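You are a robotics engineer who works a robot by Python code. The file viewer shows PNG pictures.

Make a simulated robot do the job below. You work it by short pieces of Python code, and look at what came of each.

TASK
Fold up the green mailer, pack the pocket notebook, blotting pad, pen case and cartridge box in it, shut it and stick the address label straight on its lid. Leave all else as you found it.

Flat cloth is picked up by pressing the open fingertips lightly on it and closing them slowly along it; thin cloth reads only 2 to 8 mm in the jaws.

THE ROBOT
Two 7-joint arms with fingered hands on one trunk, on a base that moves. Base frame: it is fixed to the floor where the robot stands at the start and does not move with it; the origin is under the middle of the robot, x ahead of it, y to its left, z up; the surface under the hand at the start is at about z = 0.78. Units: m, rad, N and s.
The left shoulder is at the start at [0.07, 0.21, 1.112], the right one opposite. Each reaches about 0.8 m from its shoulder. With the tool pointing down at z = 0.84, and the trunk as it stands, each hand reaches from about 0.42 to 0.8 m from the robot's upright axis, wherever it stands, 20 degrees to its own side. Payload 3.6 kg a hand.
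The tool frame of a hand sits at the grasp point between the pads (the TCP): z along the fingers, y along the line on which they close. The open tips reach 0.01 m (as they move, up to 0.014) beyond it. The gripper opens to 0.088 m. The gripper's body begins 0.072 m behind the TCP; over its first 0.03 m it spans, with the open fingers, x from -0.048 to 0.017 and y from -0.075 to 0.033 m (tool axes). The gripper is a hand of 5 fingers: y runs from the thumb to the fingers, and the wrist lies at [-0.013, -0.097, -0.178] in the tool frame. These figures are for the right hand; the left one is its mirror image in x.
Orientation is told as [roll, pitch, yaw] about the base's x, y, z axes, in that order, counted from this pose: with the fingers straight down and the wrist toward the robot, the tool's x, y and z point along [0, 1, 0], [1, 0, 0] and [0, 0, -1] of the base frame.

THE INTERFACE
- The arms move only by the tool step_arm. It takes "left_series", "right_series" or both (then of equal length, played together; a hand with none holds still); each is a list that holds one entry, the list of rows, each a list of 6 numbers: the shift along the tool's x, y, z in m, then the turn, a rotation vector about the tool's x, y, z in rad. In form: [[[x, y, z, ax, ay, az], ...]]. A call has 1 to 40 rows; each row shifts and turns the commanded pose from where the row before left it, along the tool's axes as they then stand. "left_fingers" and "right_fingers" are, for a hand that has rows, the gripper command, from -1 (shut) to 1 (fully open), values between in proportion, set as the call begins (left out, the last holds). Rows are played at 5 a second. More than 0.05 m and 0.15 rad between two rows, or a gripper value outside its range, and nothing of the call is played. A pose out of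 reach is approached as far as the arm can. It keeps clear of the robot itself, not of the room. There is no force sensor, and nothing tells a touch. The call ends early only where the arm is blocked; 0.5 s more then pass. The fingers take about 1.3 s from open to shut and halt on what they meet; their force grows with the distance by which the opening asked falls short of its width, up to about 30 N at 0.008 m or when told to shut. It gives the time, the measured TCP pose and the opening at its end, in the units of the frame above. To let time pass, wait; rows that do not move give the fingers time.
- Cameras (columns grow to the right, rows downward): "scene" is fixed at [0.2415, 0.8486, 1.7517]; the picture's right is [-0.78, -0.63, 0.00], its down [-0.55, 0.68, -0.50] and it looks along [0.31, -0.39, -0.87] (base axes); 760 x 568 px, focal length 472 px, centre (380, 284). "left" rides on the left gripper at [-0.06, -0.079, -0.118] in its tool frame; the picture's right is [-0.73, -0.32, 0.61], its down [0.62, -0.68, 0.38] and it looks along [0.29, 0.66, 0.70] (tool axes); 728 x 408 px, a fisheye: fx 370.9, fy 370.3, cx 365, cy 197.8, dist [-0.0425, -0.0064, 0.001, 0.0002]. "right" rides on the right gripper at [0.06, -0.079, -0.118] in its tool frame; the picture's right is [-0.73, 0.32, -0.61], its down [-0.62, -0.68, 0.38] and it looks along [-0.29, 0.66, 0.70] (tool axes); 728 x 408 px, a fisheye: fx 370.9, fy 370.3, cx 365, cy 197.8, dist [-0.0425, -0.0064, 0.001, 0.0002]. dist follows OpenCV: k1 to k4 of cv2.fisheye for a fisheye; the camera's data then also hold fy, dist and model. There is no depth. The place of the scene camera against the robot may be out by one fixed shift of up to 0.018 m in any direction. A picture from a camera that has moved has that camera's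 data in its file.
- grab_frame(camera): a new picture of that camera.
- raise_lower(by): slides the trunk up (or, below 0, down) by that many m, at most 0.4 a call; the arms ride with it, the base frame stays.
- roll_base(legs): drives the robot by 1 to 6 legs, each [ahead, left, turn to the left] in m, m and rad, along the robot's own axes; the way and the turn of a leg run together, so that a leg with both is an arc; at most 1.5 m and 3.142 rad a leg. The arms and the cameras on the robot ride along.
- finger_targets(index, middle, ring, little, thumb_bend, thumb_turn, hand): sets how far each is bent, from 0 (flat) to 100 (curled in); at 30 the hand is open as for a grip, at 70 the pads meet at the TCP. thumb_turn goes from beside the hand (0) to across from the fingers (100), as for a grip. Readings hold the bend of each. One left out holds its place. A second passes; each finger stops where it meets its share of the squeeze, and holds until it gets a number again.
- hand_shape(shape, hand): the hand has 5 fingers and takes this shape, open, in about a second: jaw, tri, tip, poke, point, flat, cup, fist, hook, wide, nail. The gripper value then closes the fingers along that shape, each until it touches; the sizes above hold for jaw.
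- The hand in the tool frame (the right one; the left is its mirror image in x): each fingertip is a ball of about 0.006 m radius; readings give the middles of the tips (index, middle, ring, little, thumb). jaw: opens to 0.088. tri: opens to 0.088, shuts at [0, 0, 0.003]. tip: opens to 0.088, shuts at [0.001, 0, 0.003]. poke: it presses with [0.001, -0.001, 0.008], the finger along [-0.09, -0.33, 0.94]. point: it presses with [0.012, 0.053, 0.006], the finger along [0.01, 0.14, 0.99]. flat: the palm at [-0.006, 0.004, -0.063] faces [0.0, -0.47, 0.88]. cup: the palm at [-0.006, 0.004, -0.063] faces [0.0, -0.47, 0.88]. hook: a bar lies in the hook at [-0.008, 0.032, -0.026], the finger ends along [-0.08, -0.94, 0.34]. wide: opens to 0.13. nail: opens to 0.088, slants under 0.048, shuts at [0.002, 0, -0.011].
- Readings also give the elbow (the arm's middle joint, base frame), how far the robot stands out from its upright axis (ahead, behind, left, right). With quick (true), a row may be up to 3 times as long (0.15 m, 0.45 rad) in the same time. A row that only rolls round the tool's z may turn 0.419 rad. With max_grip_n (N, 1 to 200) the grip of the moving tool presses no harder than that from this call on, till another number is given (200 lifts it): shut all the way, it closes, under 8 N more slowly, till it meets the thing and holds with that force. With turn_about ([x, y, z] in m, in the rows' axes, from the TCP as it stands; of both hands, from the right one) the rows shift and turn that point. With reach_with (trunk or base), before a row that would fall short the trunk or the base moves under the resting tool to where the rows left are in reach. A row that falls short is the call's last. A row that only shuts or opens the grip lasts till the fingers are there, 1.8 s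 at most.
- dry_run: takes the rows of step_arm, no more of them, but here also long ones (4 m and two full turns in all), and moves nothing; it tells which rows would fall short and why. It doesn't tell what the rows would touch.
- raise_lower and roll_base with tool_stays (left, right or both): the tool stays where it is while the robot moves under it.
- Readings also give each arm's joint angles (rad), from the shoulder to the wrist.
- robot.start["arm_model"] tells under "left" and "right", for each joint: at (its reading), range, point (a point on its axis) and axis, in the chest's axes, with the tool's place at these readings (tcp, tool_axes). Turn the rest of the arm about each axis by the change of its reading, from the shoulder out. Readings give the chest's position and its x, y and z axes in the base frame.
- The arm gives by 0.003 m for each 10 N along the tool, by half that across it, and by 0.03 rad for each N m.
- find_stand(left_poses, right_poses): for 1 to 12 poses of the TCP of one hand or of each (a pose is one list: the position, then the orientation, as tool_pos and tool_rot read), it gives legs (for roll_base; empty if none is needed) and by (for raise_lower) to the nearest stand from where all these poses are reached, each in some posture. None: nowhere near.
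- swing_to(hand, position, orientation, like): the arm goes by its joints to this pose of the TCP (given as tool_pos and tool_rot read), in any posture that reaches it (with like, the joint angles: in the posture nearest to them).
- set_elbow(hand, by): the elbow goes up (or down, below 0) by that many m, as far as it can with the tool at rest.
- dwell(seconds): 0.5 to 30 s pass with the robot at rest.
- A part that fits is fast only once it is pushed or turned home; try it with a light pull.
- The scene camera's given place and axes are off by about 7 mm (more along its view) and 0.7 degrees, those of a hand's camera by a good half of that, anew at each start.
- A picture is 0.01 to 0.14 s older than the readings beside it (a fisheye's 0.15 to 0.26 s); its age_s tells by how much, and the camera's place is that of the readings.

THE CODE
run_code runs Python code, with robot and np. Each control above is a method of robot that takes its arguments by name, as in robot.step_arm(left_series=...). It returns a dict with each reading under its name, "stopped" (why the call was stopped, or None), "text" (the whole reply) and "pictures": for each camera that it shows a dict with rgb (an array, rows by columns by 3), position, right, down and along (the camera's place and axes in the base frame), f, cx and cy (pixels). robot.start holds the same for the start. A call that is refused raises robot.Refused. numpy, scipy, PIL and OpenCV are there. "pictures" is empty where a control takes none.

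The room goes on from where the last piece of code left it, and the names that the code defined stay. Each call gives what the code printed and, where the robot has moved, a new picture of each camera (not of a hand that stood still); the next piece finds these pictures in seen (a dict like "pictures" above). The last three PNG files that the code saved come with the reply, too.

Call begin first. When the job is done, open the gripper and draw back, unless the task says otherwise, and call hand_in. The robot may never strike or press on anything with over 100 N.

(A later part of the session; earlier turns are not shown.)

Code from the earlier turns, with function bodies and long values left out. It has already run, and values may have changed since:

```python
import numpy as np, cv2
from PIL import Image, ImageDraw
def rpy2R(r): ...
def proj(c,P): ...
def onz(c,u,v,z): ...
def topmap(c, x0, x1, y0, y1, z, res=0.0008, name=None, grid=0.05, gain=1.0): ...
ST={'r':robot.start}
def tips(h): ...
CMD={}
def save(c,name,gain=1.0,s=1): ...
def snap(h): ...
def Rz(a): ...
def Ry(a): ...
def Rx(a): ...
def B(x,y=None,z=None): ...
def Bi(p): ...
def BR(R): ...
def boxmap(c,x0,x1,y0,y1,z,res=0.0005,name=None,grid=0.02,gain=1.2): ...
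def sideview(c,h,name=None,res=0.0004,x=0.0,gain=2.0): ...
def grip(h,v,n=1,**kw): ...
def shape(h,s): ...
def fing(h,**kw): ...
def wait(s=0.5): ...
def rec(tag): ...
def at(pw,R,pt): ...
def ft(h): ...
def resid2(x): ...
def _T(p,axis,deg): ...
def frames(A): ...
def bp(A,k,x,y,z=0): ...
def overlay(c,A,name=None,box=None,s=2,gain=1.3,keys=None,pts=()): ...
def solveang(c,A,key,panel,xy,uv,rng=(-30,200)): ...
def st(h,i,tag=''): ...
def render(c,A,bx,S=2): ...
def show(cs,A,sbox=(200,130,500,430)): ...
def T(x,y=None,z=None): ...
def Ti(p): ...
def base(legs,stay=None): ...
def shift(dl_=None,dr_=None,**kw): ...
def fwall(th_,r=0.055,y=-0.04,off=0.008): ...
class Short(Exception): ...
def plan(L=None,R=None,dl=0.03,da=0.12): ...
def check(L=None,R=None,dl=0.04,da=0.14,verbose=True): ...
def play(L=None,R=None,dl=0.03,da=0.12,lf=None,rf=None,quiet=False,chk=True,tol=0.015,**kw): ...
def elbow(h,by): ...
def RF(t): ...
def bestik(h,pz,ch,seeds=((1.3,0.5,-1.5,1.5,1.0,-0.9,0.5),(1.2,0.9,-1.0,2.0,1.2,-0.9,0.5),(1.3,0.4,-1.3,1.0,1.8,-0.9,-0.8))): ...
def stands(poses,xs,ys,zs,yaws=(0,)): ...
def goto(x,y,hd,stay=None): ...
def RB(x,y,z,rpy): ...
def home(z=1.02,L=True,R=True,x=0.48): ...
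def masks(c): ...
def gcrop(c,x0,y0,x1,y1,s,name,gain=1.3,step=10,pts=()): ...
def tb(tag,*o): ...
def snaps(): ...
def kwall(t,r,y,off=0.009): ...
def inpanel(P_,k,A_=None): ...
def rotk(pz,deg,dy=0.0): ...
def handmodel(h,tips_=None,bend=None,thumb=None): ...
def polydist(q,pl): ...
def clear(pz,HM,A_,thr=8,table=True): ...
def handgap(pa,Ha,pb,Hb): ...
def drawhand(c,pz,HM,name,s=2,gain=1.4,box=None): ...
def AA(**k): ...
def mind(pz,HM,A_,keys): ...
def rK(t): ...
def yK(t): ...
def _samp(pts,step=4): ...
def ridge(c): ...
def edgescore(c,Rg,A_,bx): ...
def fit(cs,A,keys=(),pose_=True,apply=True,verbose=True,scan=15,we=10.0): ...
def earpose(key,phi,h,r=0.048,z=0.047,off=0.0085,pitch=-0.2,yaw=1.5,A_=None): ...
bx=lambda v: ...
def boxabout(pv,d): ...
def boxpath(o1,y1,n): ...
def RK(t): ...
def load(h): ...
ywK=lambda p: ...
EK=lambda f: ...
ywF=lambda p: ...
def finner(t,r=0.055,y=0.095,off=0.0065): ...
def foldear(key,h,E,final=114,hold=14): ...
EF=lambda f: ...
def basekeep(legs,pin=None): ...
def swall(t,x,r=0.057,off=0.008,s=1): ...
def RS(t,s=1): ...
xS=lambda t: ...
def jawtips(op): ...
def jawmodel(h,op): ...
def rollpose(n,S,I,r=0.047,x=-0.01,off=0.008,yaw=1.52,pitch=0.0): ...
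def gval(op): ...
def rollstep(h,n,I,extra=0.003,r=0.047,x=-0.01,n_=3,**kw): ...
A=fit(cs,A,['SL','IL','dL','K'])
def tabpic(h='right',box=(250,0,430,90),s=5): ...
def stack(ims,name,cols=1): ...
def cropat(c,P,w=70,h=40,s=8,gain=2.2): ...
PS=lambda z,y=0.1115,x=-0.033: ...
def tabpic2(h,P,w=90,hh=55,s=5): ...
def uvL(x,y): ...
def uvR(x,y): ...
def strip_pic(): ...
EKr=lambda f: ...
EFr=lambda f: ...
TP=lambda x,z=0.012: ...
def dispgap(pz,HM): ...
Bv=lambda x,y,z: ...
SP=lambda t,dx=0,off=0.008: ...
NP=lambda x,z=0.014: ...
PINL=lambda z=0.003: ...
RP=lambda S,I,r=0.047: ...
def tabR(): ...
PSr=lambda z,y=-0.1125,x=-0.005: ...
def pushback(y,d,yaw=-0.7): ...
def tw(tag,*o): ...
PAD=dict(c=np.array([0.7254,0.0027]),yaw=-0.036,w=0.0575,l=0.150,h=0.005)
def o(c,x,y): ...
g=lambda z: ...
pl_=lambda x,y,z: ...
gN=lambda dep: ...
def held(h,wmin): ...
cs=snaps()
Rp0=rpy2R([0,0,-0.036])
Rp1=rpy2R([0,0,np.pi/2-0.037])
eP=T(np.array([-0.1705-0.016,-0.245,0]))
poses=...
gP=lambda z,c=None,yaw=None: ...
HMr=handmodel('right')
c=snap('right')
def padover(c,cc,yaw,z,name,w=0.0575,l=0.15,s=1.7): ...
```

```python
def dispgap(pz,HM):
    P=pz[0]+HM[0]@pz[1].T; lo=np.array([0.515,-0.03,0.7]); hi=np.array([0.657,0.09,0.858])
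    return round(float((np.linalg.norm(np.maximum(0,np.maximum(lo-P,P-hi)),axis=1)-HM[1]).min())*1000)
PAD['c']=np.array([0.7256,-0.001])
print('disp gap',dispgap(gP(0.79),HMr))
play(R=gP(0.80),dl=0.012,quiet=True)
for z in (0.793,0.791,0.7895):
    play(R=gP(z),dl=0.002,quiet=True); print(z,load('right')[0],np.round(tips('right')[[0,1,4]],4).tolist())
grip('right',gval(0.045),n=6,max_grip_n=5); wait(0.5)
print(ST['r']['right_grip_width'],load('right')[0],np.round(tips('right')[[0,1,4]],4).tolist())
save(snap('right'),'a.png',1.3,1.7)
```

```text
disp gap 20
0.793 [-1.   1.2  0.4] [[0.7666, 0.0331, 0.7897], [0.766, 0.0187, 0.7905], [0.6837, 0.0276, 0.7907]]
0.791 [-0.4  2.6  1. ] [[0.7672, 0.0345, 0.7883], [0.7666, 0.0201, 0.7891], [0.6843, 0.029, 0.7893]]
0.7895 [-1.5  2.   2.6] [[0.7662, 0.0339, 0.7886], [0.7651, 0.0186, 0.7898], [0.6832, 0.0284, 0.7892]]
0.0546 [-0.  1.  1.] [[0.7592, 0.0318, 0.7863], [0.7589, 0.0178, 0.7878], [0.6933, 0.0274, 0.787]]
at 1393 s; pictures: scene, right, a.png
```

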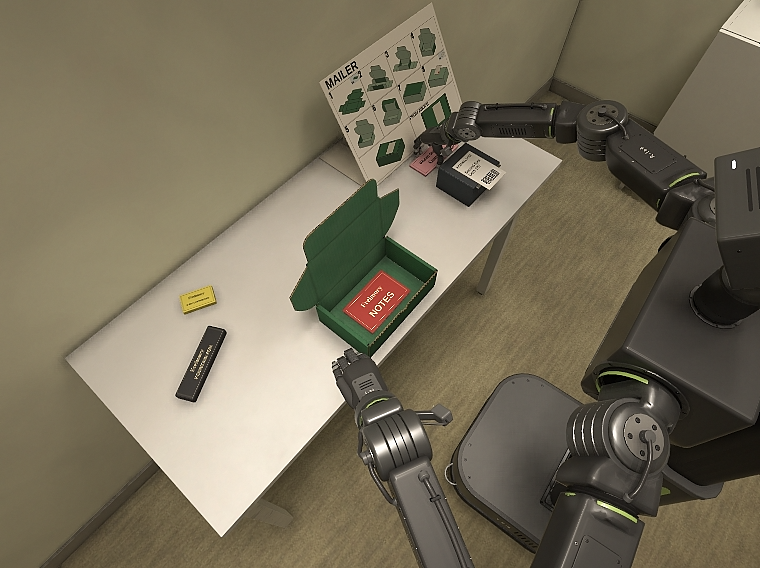

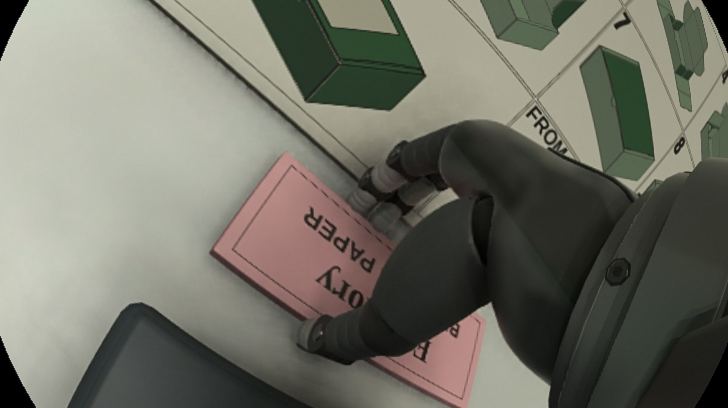

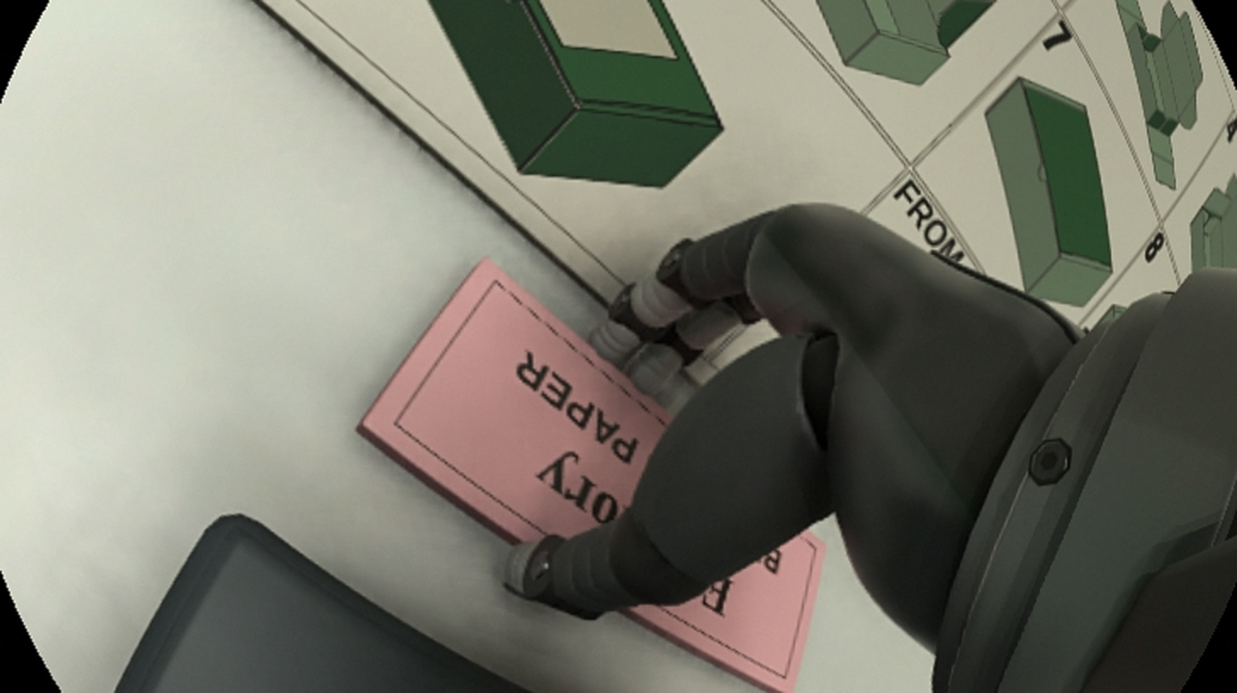

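```python
zs=0.7898
play(R=gP(zs,[0.7256+0.0015,0.06]),dl=0.008); held('right',0.05)
play(R=gP(zs,[0.728,0.175]),dl=0.012); held('right',0.05)
play(R=gP(zs,[0.66,0.18]),dl=0.012); held('right',0.05)
wait(0.5); padover(snap('right'),[0.66,0.18],PAD['yaw'],0.7852,'a.png')
```

```text
right pos [0.7255 0.0856 0.791 ] rpy [-0.     0.002 -0.034] err [-2.5 -0.4  1.2] mm [0.    0.002 0.002] w 0.0548 q [ 1.44  0.59 -1.85  0.97  1.25 -0.67  0.72]
w 0.0548
right pos [0.7299 0.2005 0.7902] rpy [-0.002  0.002 -0.034] err [ 1.  -0.5  0.4] mm [-0.002  0.002  0.002] w 0.0548 q [ 1.43  0.37 -1.85  0.95  1.11 -0.77  0.96]
w 0.0548
right pos [0.66   0.2074 0.7899] rpy [-0.001 -0.002 -0.035] err [-0.9  1.4  0.1] mm [-0.001 -0.002  0.001] w 0.0548 q [ 1.5   0.56 -1.91  1.41  0.89 -0.89  1.3 ]
w 0.0548
at 1400 s; pictures: scene, right, a.png
```

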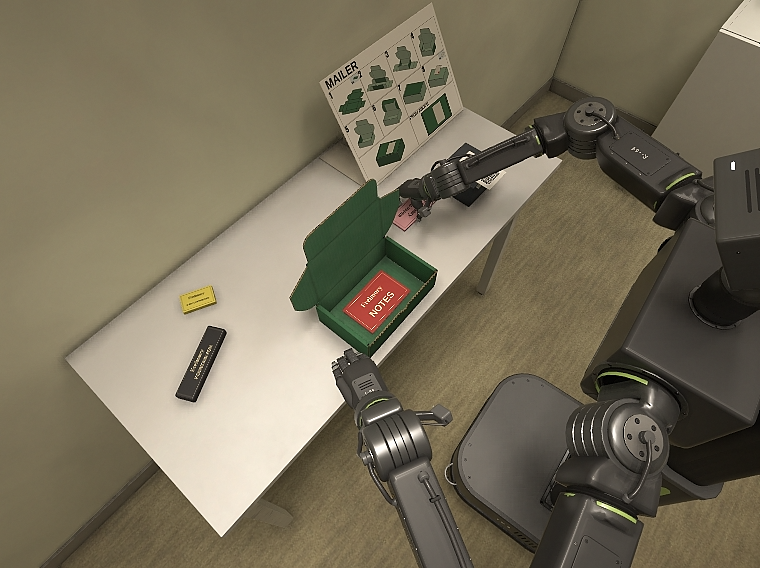

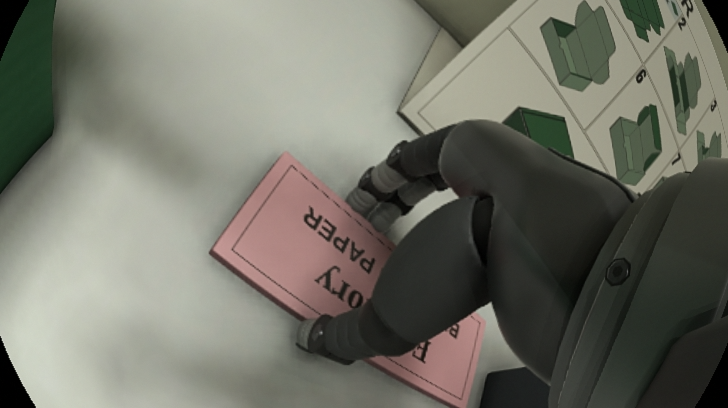

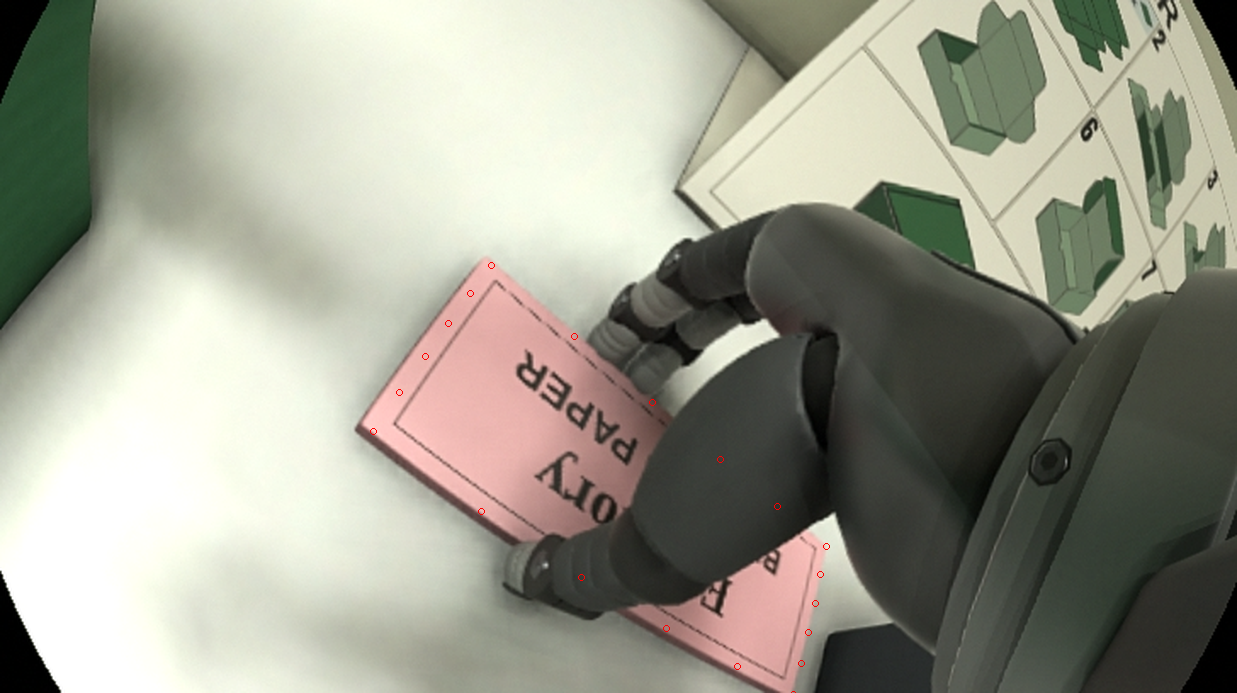

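```python
gP=lambda z,c,yaw,off=0.023: at(np.r_[c,z],rpy2R([0,0,yaw]),[-off,0,0])
y1=np.pi/2-0.037; eP=T(np.array([-0.1705+0.016,-0.24,0]))[:2]
W=[gP(zs,[0.59,0.195],-0.036),gP(zs,[0.56,0.215],0.5),gP(zs,[0.53,0.222],1.1),gP(zs,[0.51,0.222],y1)]
for w in W: print(dispgap(w,HMr),clear(w,HMr,A,thr=25,table=False))
play(R=W,dl=0.012,da=0.08); held('right',0.05)
play(R=gP(zs,eP,y1),dl=0.008); held('right',0.05)
wait(0.5); c=snap('right'); padover(c,eP,y1,0.7852,'a.png')
topmap(c,0.37,0.55,0.15,0.30,0.783,res=0.00025,name='b.png',grid=0.02,gain=1.2); print(eP,T(np.array([-0.1705,-0.24,0])))
```

```text
81 []
82 []
66 []
57 []
right pos [0.4869 0.2253 0.7903] rpy [-0.001  0.004  1.53 ] err [-0.1  2.4  0.5] mm [-0.004 -0.001 -0.004] w 0.0546 q [ 1.49  0.87 -1.93  1.76  1.96 -0.68 -0.9 ]
w 0.0546
right pos [0.4457 0.229  0.7908] rpy [-0.003  0.004  1.53 ] err [0.2 1.7 1. ] mm [-0.004 -0.003 -0.004] w 0.0552 q [ 1.56  0.92 -2.03  1.95  1.84 -0.6  -0.74]
w 0.0552
[0.4685 0.2264] [0.4525 0.227  0.782 ]
at 1407 s; pictures: scene, right, a.png, b.png
```

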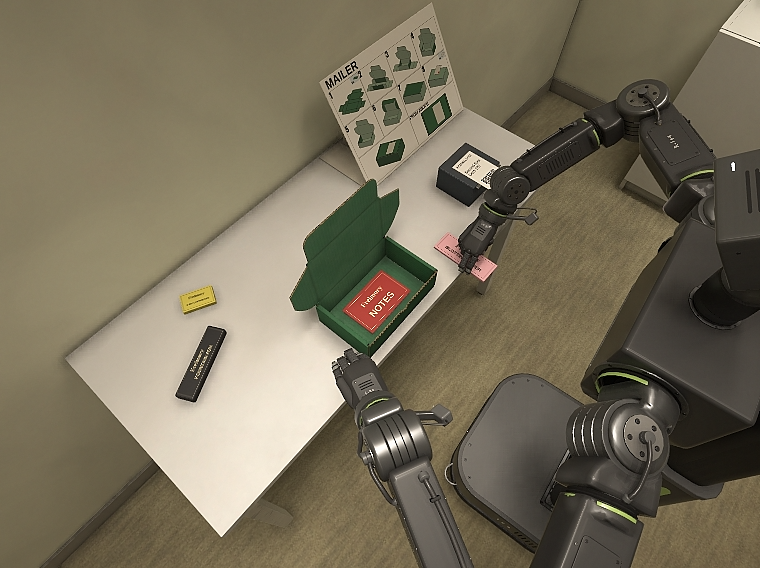

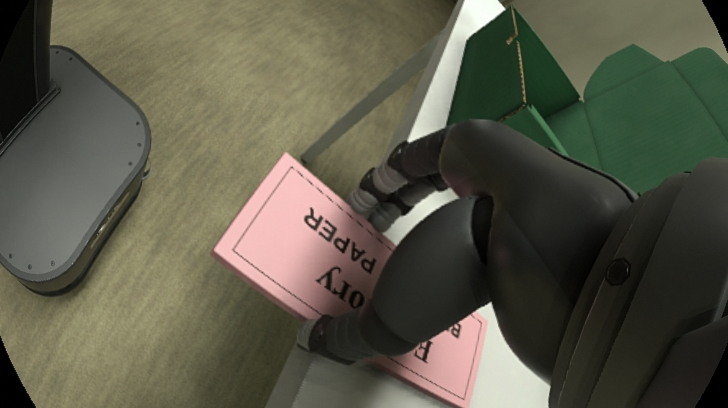

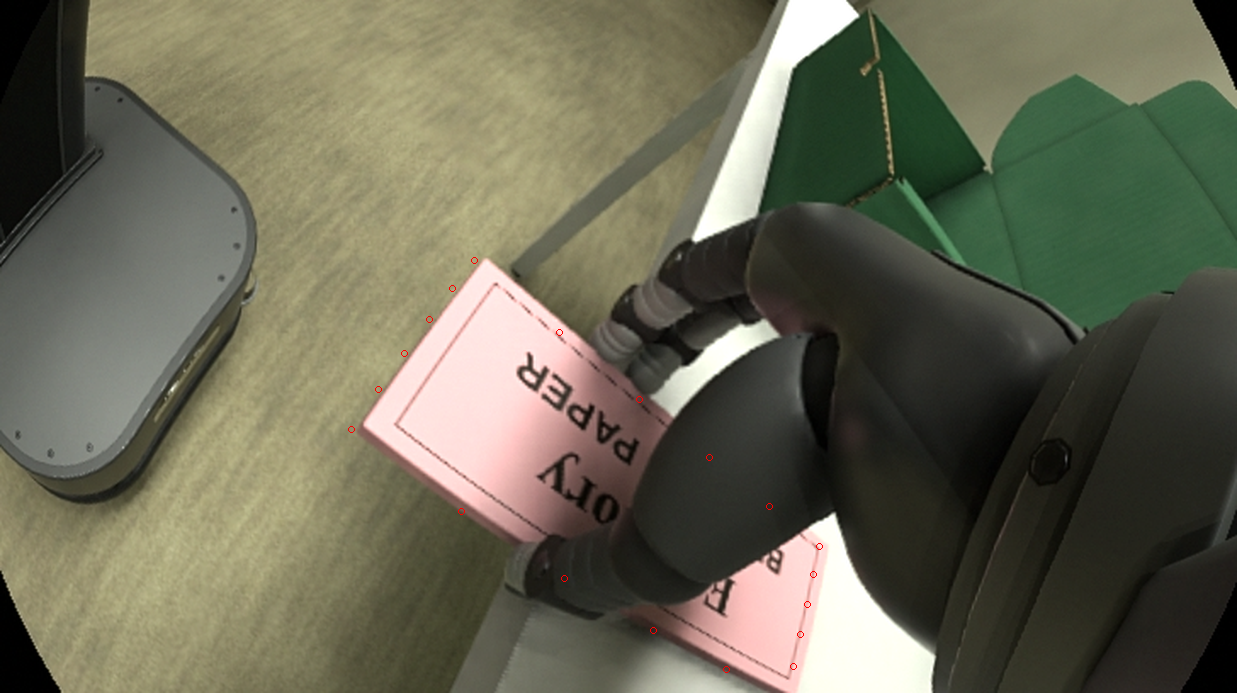

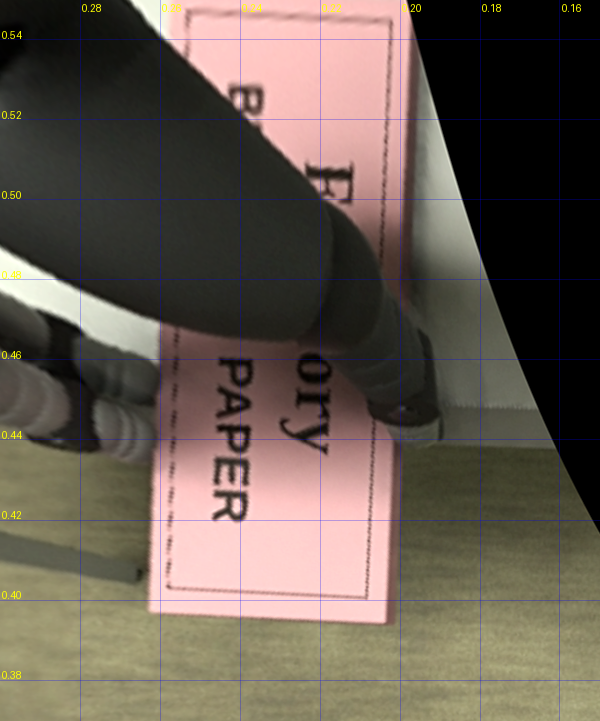

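```python
p,R_=CMD['right']; ex=R_[:,0]
play(R=(p+ex*0.006,R_),dl=0.003,quiet=True)
grip('right',gval(0.068),n=4); wait(0.5)
p2=p+ex*0.0125; 
play(R=[(p2,R_),(p2+[0,0,-0.0055],R_)],dl=0.003)
grip('right',gval(0.040),n=6,max_grip_n=9); wait(0.5)
print(ST['r']['right_grip_width'],load('right')[0],np.round(tips('right')[[0,1,4]],4).tolist())
c1=snap('right')
play(R=(p2+[0,0,0.004],R_),dl=0.003,quiet=True); play(R=(p2+[0.05,0,0.012],R_),dl=0.01,quiet=True); held('right',0.05); wait(1.0); c2=snap('right')
stack([Image.fromarray(np.asarray(c['rgb'])).crop((190,130,520,408)).resize((825,695),Image.LANCZOS) for c in (c1,c2)],'a.png',2)
```

```text
right pos [0.4335 0.2289 0.7846] rpy [-0.001  0.004  1.532] err [0.5 1.2 0.3] mm [-0.004 -0.001 -0.002] w 0.0683 q [ 1.56  0.94 -2.05  1.99  1.79 -0.57 -0.7 ]
0.0546 [ 0.4  1.  -0.2] [[0.4286, 0.2629, 0.7805], [0.4409, 0.2612, 0.7806], [0.432, 0.1958, 0.7806]]
w 0.0545
at 1418 s; pictures: scene, right, a.png
```

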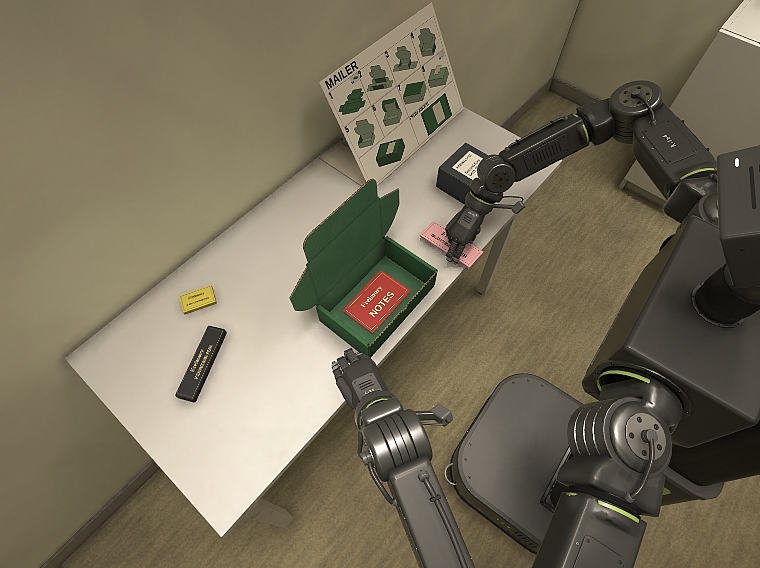

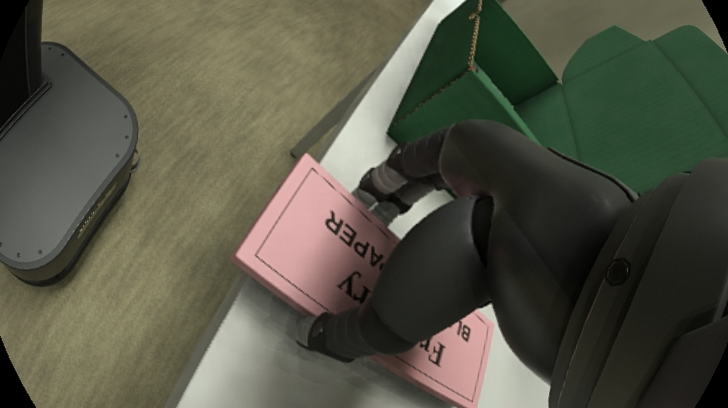

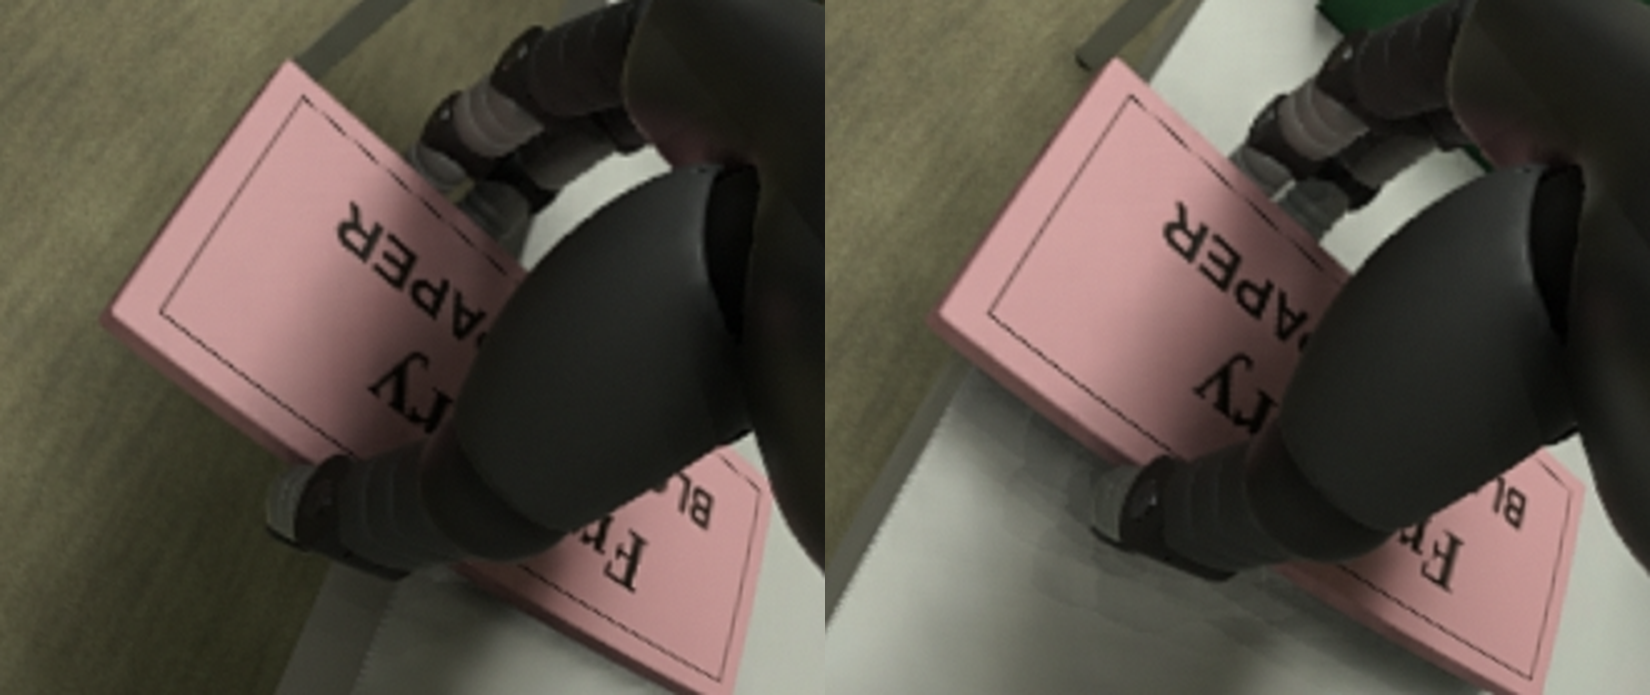

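```python
cs=[snap('scene'),snap('left')]; fit(cs,A,[],scan=0)
pp=lambda x,y,z,yaw=0.0: at(B(x,y,z),BR(rpy2R([0,0,yaw])),[-0.031,0,0])
W=[pp(-0.03,-0.235,0.06,1.4),pp(-0.03,-0.22,0.105,0.8),pp(-0.02,-0.13,0.108,0.3),pp(0.005,0,0.105,0.0)]
W2=[pp(0.010,0,0.05),pp(0.012,0,0.02)]
for w in W+W2: print(clear(w,HMr,A,thr=15,table=False))
bad=check(R=W+W2)
if not bad:
    play(R=W,dl=0.02,da=0.1); held('right',0.05)
    play(R=W2,dl=0.012); held('right',0.05)
    wait(0.5); save(snap('right'),'a.png',1.5,1.7)
```

```text
box [ 0.5572  0.4587 -0.0167] {}
[]
[]
[]
[]
[]
['floor:index 10', 'K:middleP 13']
check 18 ok
right pos [0.5634 0.4936 0.887 ] rpy [ 0.004 -0.003 -0.013] err [0.7 4.  0. ] mm [ 0.004 -0.003  0.004] w 0.0544 q [ 1.62 -0.09 -1.78  1.31  1.01 -1.34  1.59]
w 0.0544
right pos [0.5707 0.4917 0.802 ] rpy [ 0.002 -0.005 -0.013] err [1.  2.2 0. ] mm [ 0.002 -0.005  0.004] w 0.0543 q [ 1.35 -0.12 -1.72  1.18  0.75 -1.29  1.54]
w 0.0543
at 1427 s; pictures: scene, right, a.png
```

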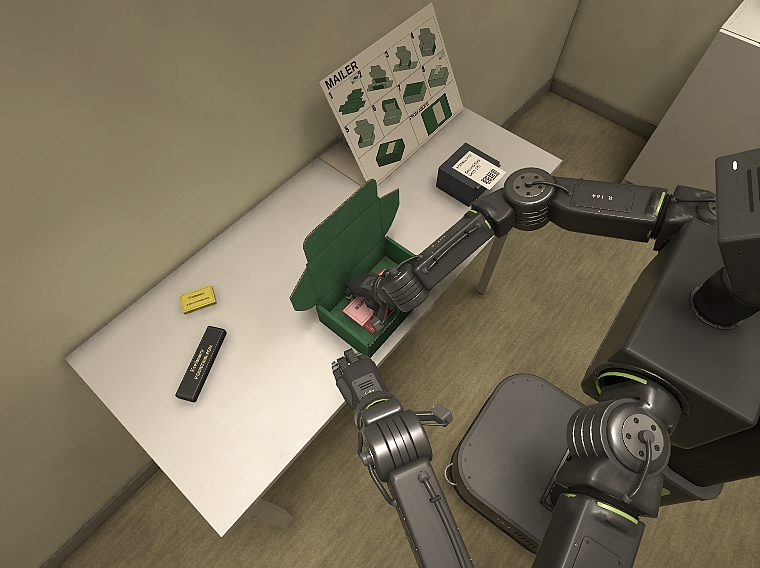

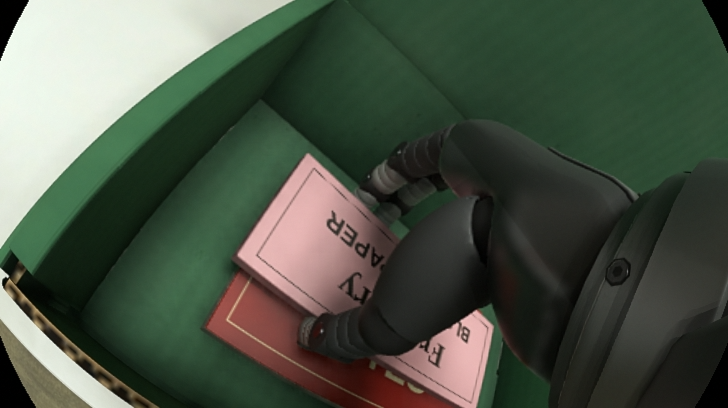

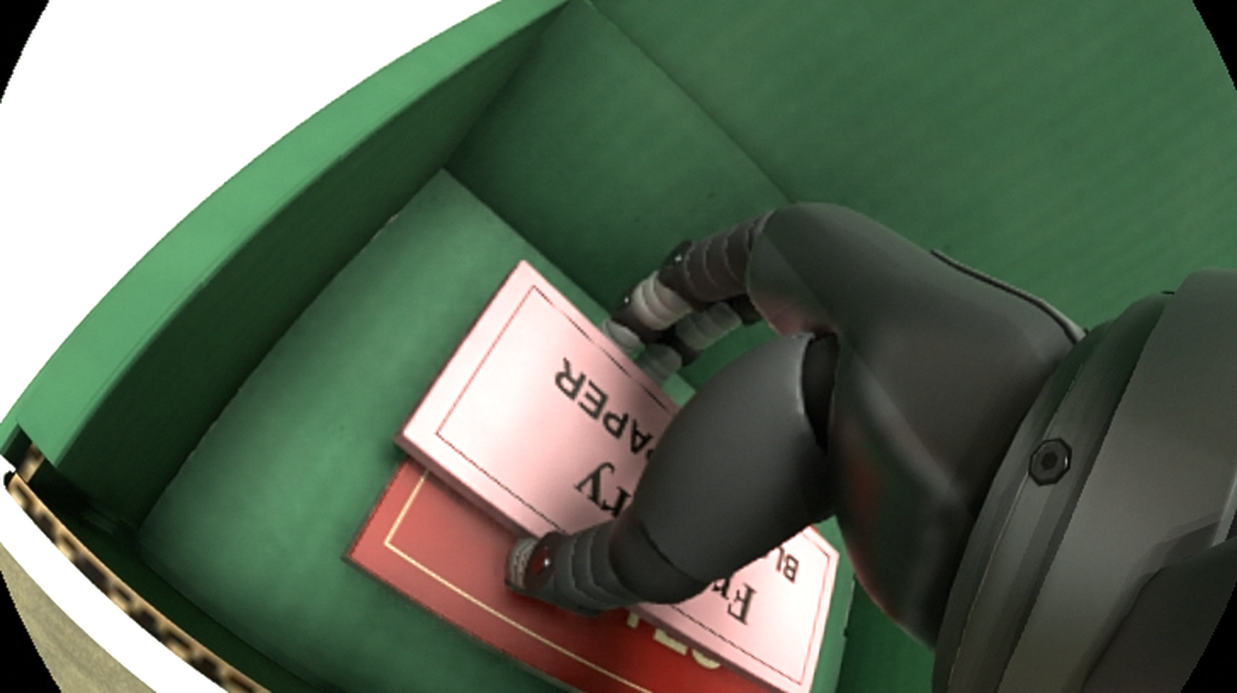

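```python
play(R=pp(0.012,0,0.0185),dl=0.002); grip('right',gval(0.068),n=4); wait(0.5)
play(R=[pp(0.012,0,0.04)],dl=0.008,quiet=True); play(R=[pp(0.0,0,0.11),(B(-0.06,-0.12,0.16),BR(rpy2R([0,-0.1,0.6])))],dl=0.025,quiet=True)
shape('right','jaw'); grip('right',1.0,max_grip_n=200)
cs=snaps(); fit(cs,A,[],scan=0); boxmap(cs[2],-0.08,0.08,-0.125,0.125,0.013,res=0.0003,name='a.png')
PEN=dict(c=np.array([0.763,0.808]),yaw=0.41,w=0.037,l=0.165,h=0.018); CAR=dict(c=np.array([0.887,0.712]),yaw=-0.51,w=0.045,l=0.07,h=0.01)
poses=[('left',(np.r_[PEN['c'],0.79],rpy2R([0,0,0.41]))),('left',(np.r_[CAR['c'],0.79],rpy2R([0,0,-0.51]))),('left',(B(0.015,0,0.03),BR(rpy2R([0,0,0])))),('left',(B(0.015,0,0.12),BR(rpy2R([0,0,0]))))]
stands(poses,[0.05,0.1,0.15,0.2],[0.45,0.55,0.65],[1.115],[-0.2,0.0])
```

```text
right pos [0.5708 0.4917 0.802 ] rpy [ 0.002 -0.005 -0.013] err [1.1 2.2 1.5] mm [ 0.002 -0.005  0.004] w 0.0543 q [ 1.35 -0.12 -1.72  1.18  0.75 -1.29  1.54]
box [ 0.5564  0.4595 -0.0204] {}
(np.float64(-0.09305523735331778), 0.15, 0.55, 1.115, 0.0, array([ 0.27, -0.09,  0.13,  0.18]))
(np.float64(-0.16649717001207576), 0.1, 0.55, 1.115, -0.2, array([ 0.31, -0.17,  0.12,  0.15]))
(np.float64(-0.9427622614303588), 0.05, 0.55, 1.115, -0.2, array([ 0.39, -0.76, -0.94,  0.18]))
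(np.float64(-1.014100986089692), 0.1, 0.55, 1.115, 0.0, array([ 0.33, -0.61, -1.01,  0.19]))
(np.float64(-1.1642254214960184), 0.05, 0.45, 1.115, -0.2, array([ 0.54, -0.91,  0.11, -1.16]))
(np.float64(-1.2640935650740404), 0.1, 0.45, 1.115, 0.0, array([ 0.47, -0.73,  0.12, -1.26]))
(np.float64(-1.2711807798073613), 0.05, 0.55, 1.115, 0.0, array([ 0.43, -1.27,  0.19,  0.22]))
(np.float64(-1.282798301331003), 0.1, 0.45, 1.115, -0.2, array([ 0.48, -0.33, -0.94, -1.28]))
at 1435 s; pictures: scene, right, a.png
```

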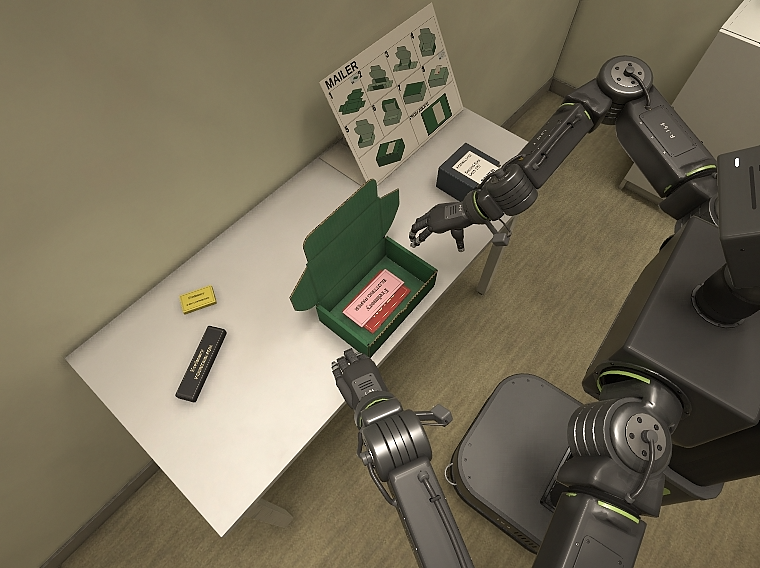

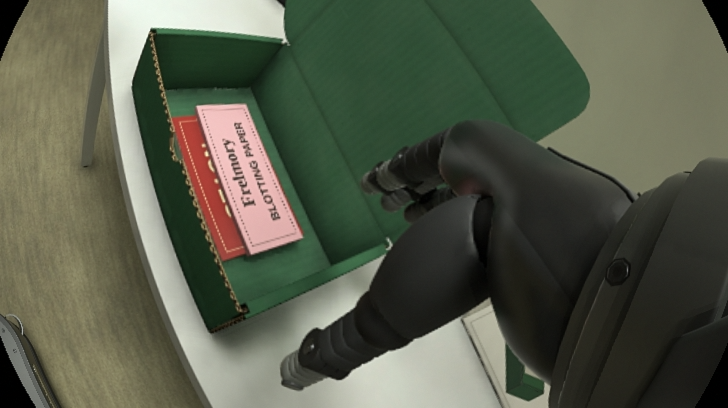

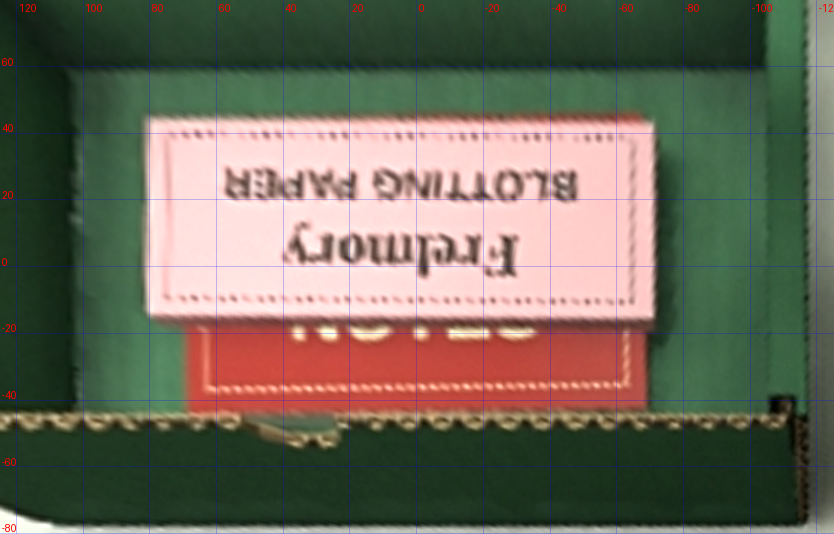

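```python
play(R=RB(0.40,-0.36,0.99,[0,-0.2,0.6]),dl=0.04,quiet=True)
goto(0.05,0.56,0.0)
grip('left',gval(0.062),n=2)
gI=lambda I,z: at(np.r_[I['c'],z],rpy2R([0,0,I['yaw']]),[0.004,0,0])
play(L=[(np.array([0.62,0.84,0.93]),rpy2R([0,-0.1,0.0])),gI(PEN,0.85)],dl=0.035)
wait(0.5); c=snap('left'); topmap(c,0.69,0.83,0.71,0.91,0.798,res=0.0002,name='a.png',grid=0.02,gain=1.6)
padover(c,PEN['c'],PEN['yaw'],0.798,'b.png',w=0.037,l=0.165)
```

```text
[0.0521, 0.5616, 0.002]
left pos [0.7645 0.8046 0.8503] rpy [0.    0.001 0.409] err [-0.1  0.3  0.3] mm [-0.     0.001 -0.001] w 0.0605 q [ 1.5   0.48 -1.76  0.96  1.06 -0.99  1.12]
at 1444 s; pictures: scene, right, left, a.png, b.png
```

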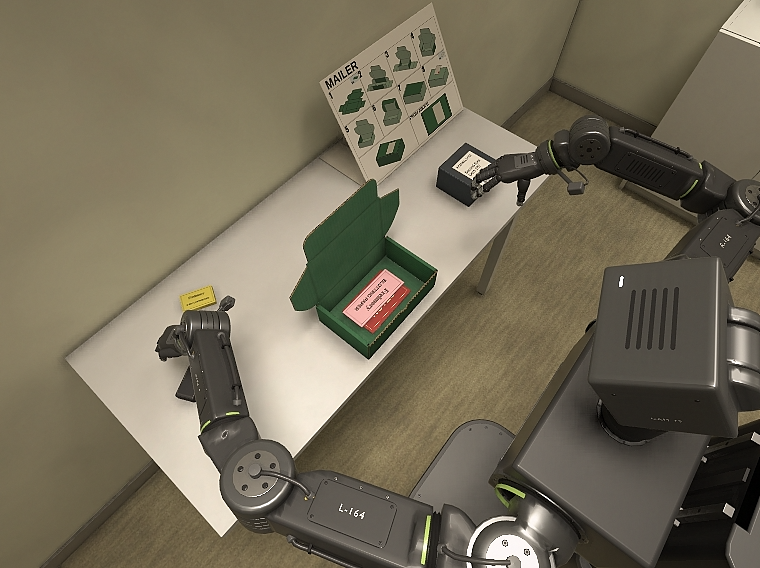

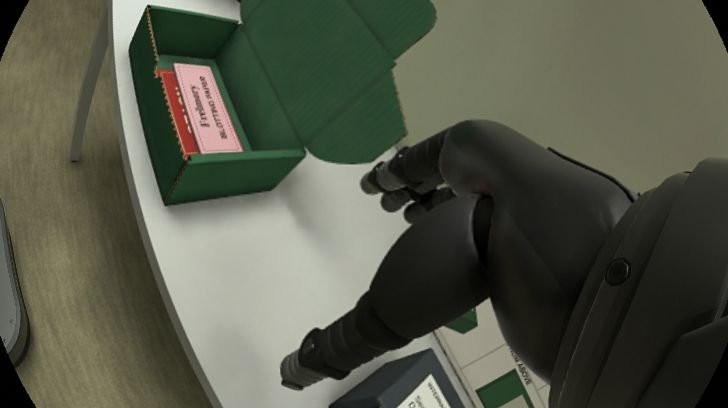

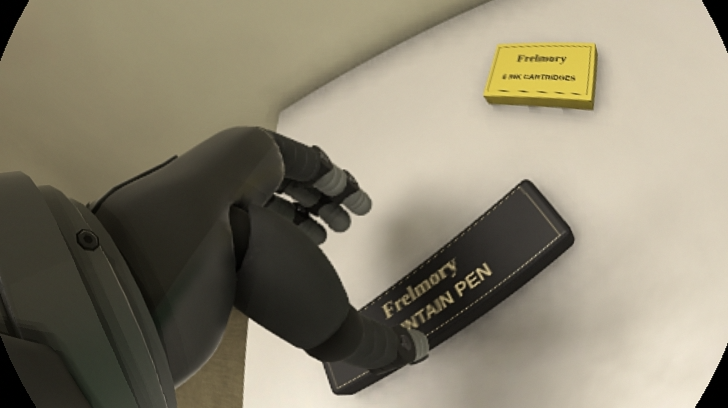

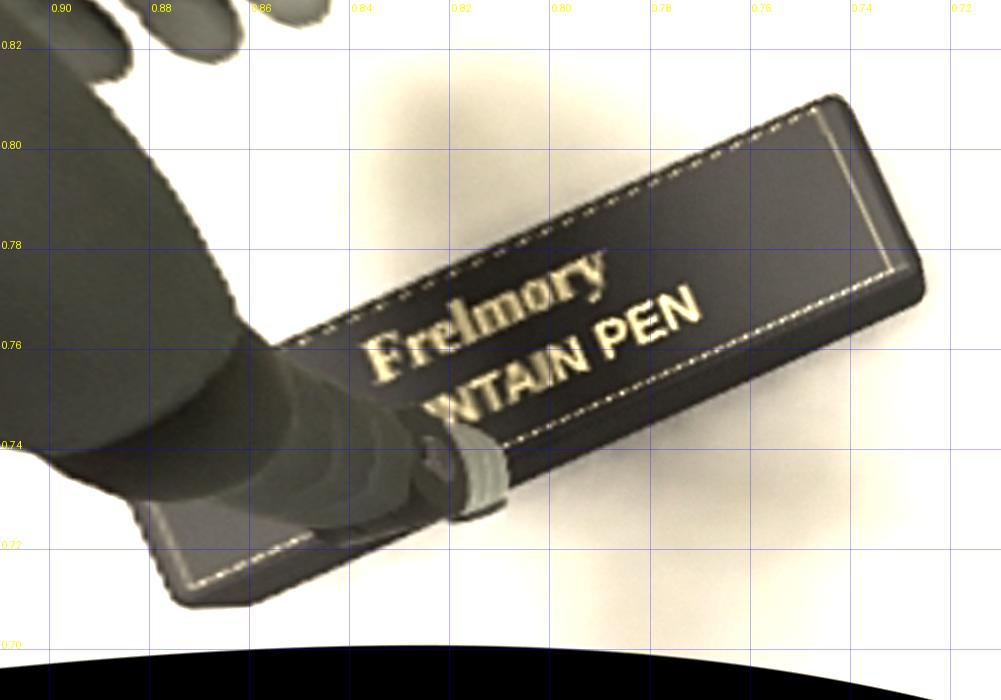

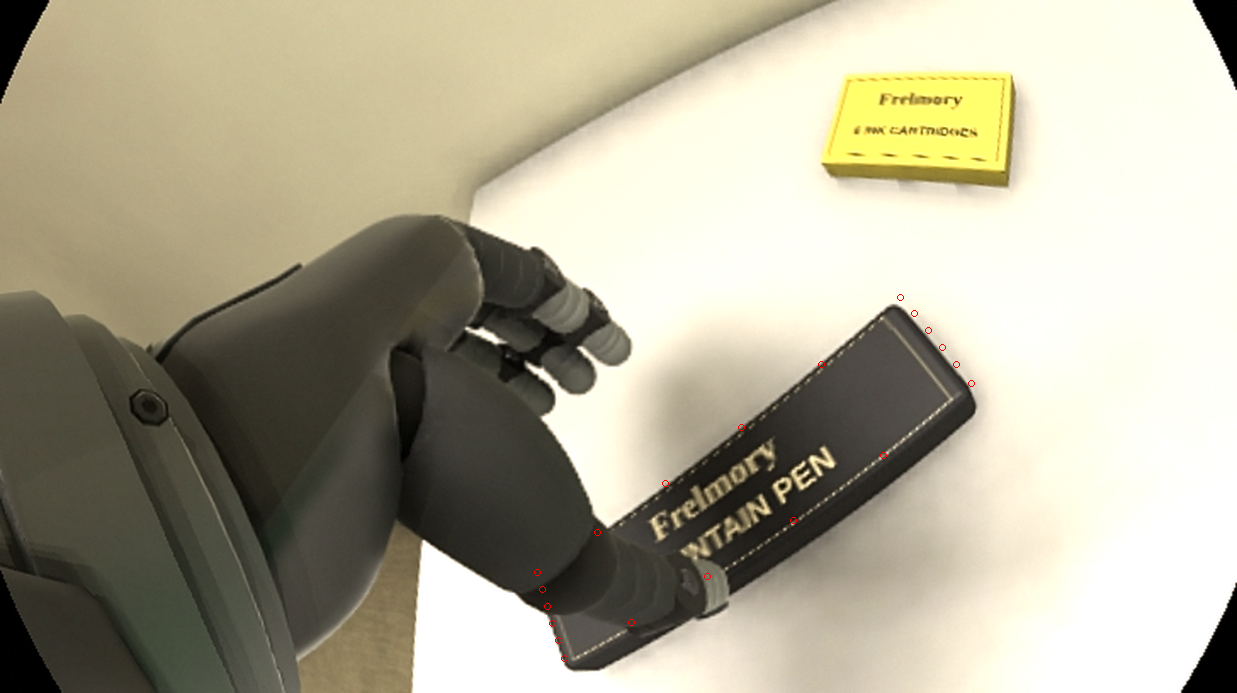

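```python
Pc=np.array([onz(c,x/1.7-0.2,y/1.7-0.2,0.7905) for x,y in ((845,74),(1012,72),(1006,172),(822,163))]); print(np.round(Pc,4),Pc.mean(0))
print('cart side',np.linalg.norm(Pc[0]-Pc[3]),np.linalg.norm(Pc[2]-Pc[3]),'h px',proj(c,Pc[2]-[0,0,0.0105])*1.7)
e=(Pc[0]-Pc[3])+(Pc[1]-Pc[2]); CAR.update(c=Pc.mean(0)[:2],yaw=float(np.arctan2(e[1],e[0]))); print(CAR)
PEN.update(c=np.array([0.7603,0.8088]),yaw=0.427)
play(L=gI(PEN,0.805),dl=0.015,quiet=True); play(L=gI(PEN,0.7915),dl=0.005)
grip('left',gval(0.02),n=6,max_grip_n=14); wait(0.5); held('left',0.03)
play(L=gI(PEN,0.81),dl=0.006,quiet=True); held('left',0.03)
pl_=lambda x,y,z,yaw=0:at(B(x,y,z),BR(rpy2R([0,0,yaw])),[0.004,0,0])
W=[gI(PEN,0.85),pl_(0.0,0.31,0.10,0.1),pl_(-0.02,0.17,0.108),pl_(0.005,0.0,0.105)]; W2=[pl_(0.015,0.0,0.06),pl_(0.016,0.0,0.03)]
HMl=handmodel('left')
for w in W+W2: print(clear(w,HMl,A,thr=15,table=False))
bad=check(L=W+W2)
if not bad:
    play(L=W,dl=0.025,da=0.1); held('left',0.03)
    play(L=W2,dl=0.012); held('left',0.03)
    wait(0.5); save(snap('left'),'a.png',1.5,1.7)
```

```text
[[0.9276 0.7327 0.7905]
 [0.8915 0.6667 0.7905]
 [0.8485 0.6897 0.7905]
 [0.8846 0.7552 0.7905]] [0.8881 0.7111 0.7905]
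cart side 0.04853576044916173 0.07480773684496751 h px [1009.6949  189.0057]
{'c': array([0.8881, 0.7111]), 'yaw': -0.4862709205735247, 'w': 0.045, 'l': 0.07, 'h': 0.01}
left pos [0.7612 0.806  0.7919] rpy [0.002 0.002 0.426] err [-0.8  0.8  0.4] mm [ 0.001  0.003 -0.001] w 0.0605 q [ 1.39  0.42 -1.76  0.85  1.   -0.91  1.16]
w 0.0349
w 0.035
[]
[]
[]
[]
[]
[]
check 19 ok
left pos [0.5626 0.455  0.8868] rpy [ 0.003  0.001 -0.018] err [ 1.3 -0.4 -0.2] mm [0.003 0.001 0.002] w 0.0344 q [ 1.79 -0.   -1.96  1.6   1.1  -1.23  1.75]
w 0.0344
left pos [0.574  0.4555 0.8128] rpy [ 0.001 -0.003 -0.018] err [1.7 0.4 0.8] mm [ 0.001 -0.003  0.002] w 0.0344 q [ 1.58 -0.02 -1.98  1.48  0.92 -1.2   1.75]
w 0.0344
at 1458 s; pictures: scene, left, a.png
```

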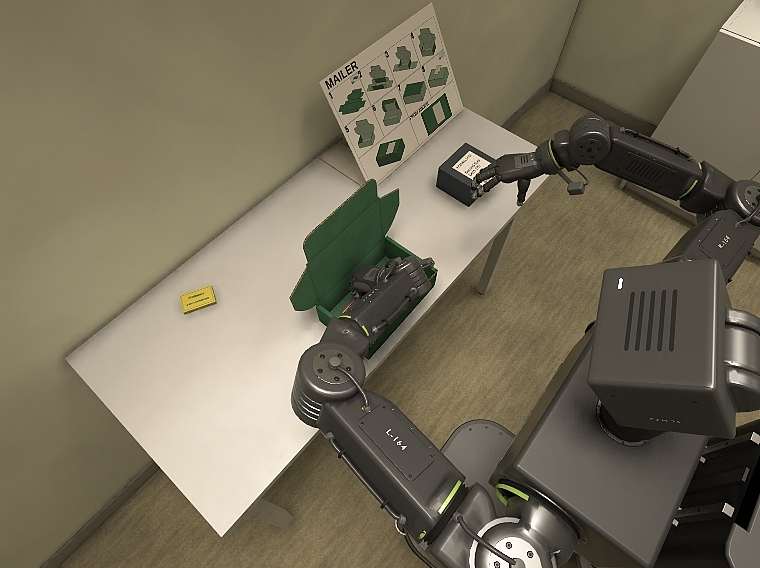

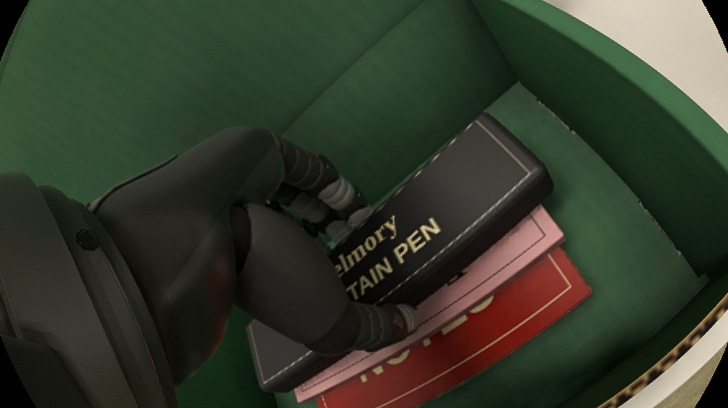

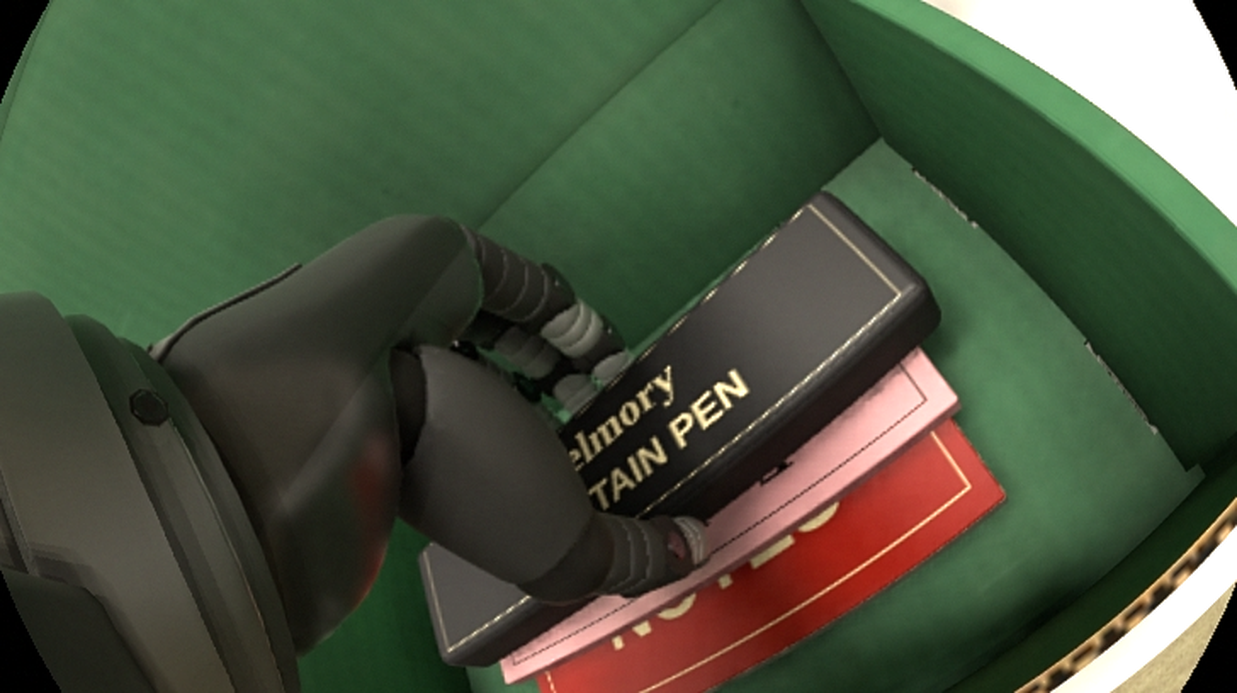

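```python
play(L=pl_(0.015,0.0,0.0245),dl=0.002); grip('left',gval(0.056),n=4); wait(0.5)
play(L=pl_(0.014,0,0.05),dl=0.008,quiet=True); play(L=[pl_(0.0,0,0.115),(B(-0.04,0.2,0.14),BR(rpy2R([0,0,-0.4]))),(np.array([0.56,0.80,0.93]),rpy2R([0,-0.1,-0.48]))],dl=0.03,quiet=True)
play(R=RB(0.30,-0.40,0.99,[0,-0.1,0.3]),dl=0.04)
goto(0.19,0.60,0.0)
grip('left',gval(0.068),n=2)
print(check(L=[gI(CAR,0.85),gI(CAR,0.791)]))
play(L=[gI(CAR,0.86),gI(CAR,0.835)],dl=0.03); wait(0.5); c=snap('left')
topmap(c,0.83,0.95,0.65,0.78,0.7905,res=0.0002,name='a.png',grid=0.02,gain=1.0)
```

```text
left pos [0.5737 0.4547 0.8116] rpy [ 0.003 -0.007 -0.018] err [ 2.4 -0.4  5.1] mm [ 0.003 -0.007  0.002] w 0.0344 q [ 1.58 -0.03 -1.98  1.48  0.91 -1.2   1.75]
right pos [0.3537 0.1604 0.9903] rpy [-0.006 -0.098  0.303] err [ 0.8 -1.8  0.3] mm [-0.006  0.     0.   ] w 0.0875 q [ 1.93  2.19 -1.58  2.4   1.69 -1.18 -0.08]
 [0.1805, 0.6003, 0.002]
check 9 ok
{}
left pos [0.8855 0.7069 0.8317] rpy [-0.    -0.003 -0.485] err [-0.7 -0.6 -3.3] mm [-0.001 -0.003  0.001] w 0.069 q [ 1.55  0.35 -1.94  0.94  1.71 -0.61  0.11]
at 1475 s; pictures: scene, right, left, a.png
```

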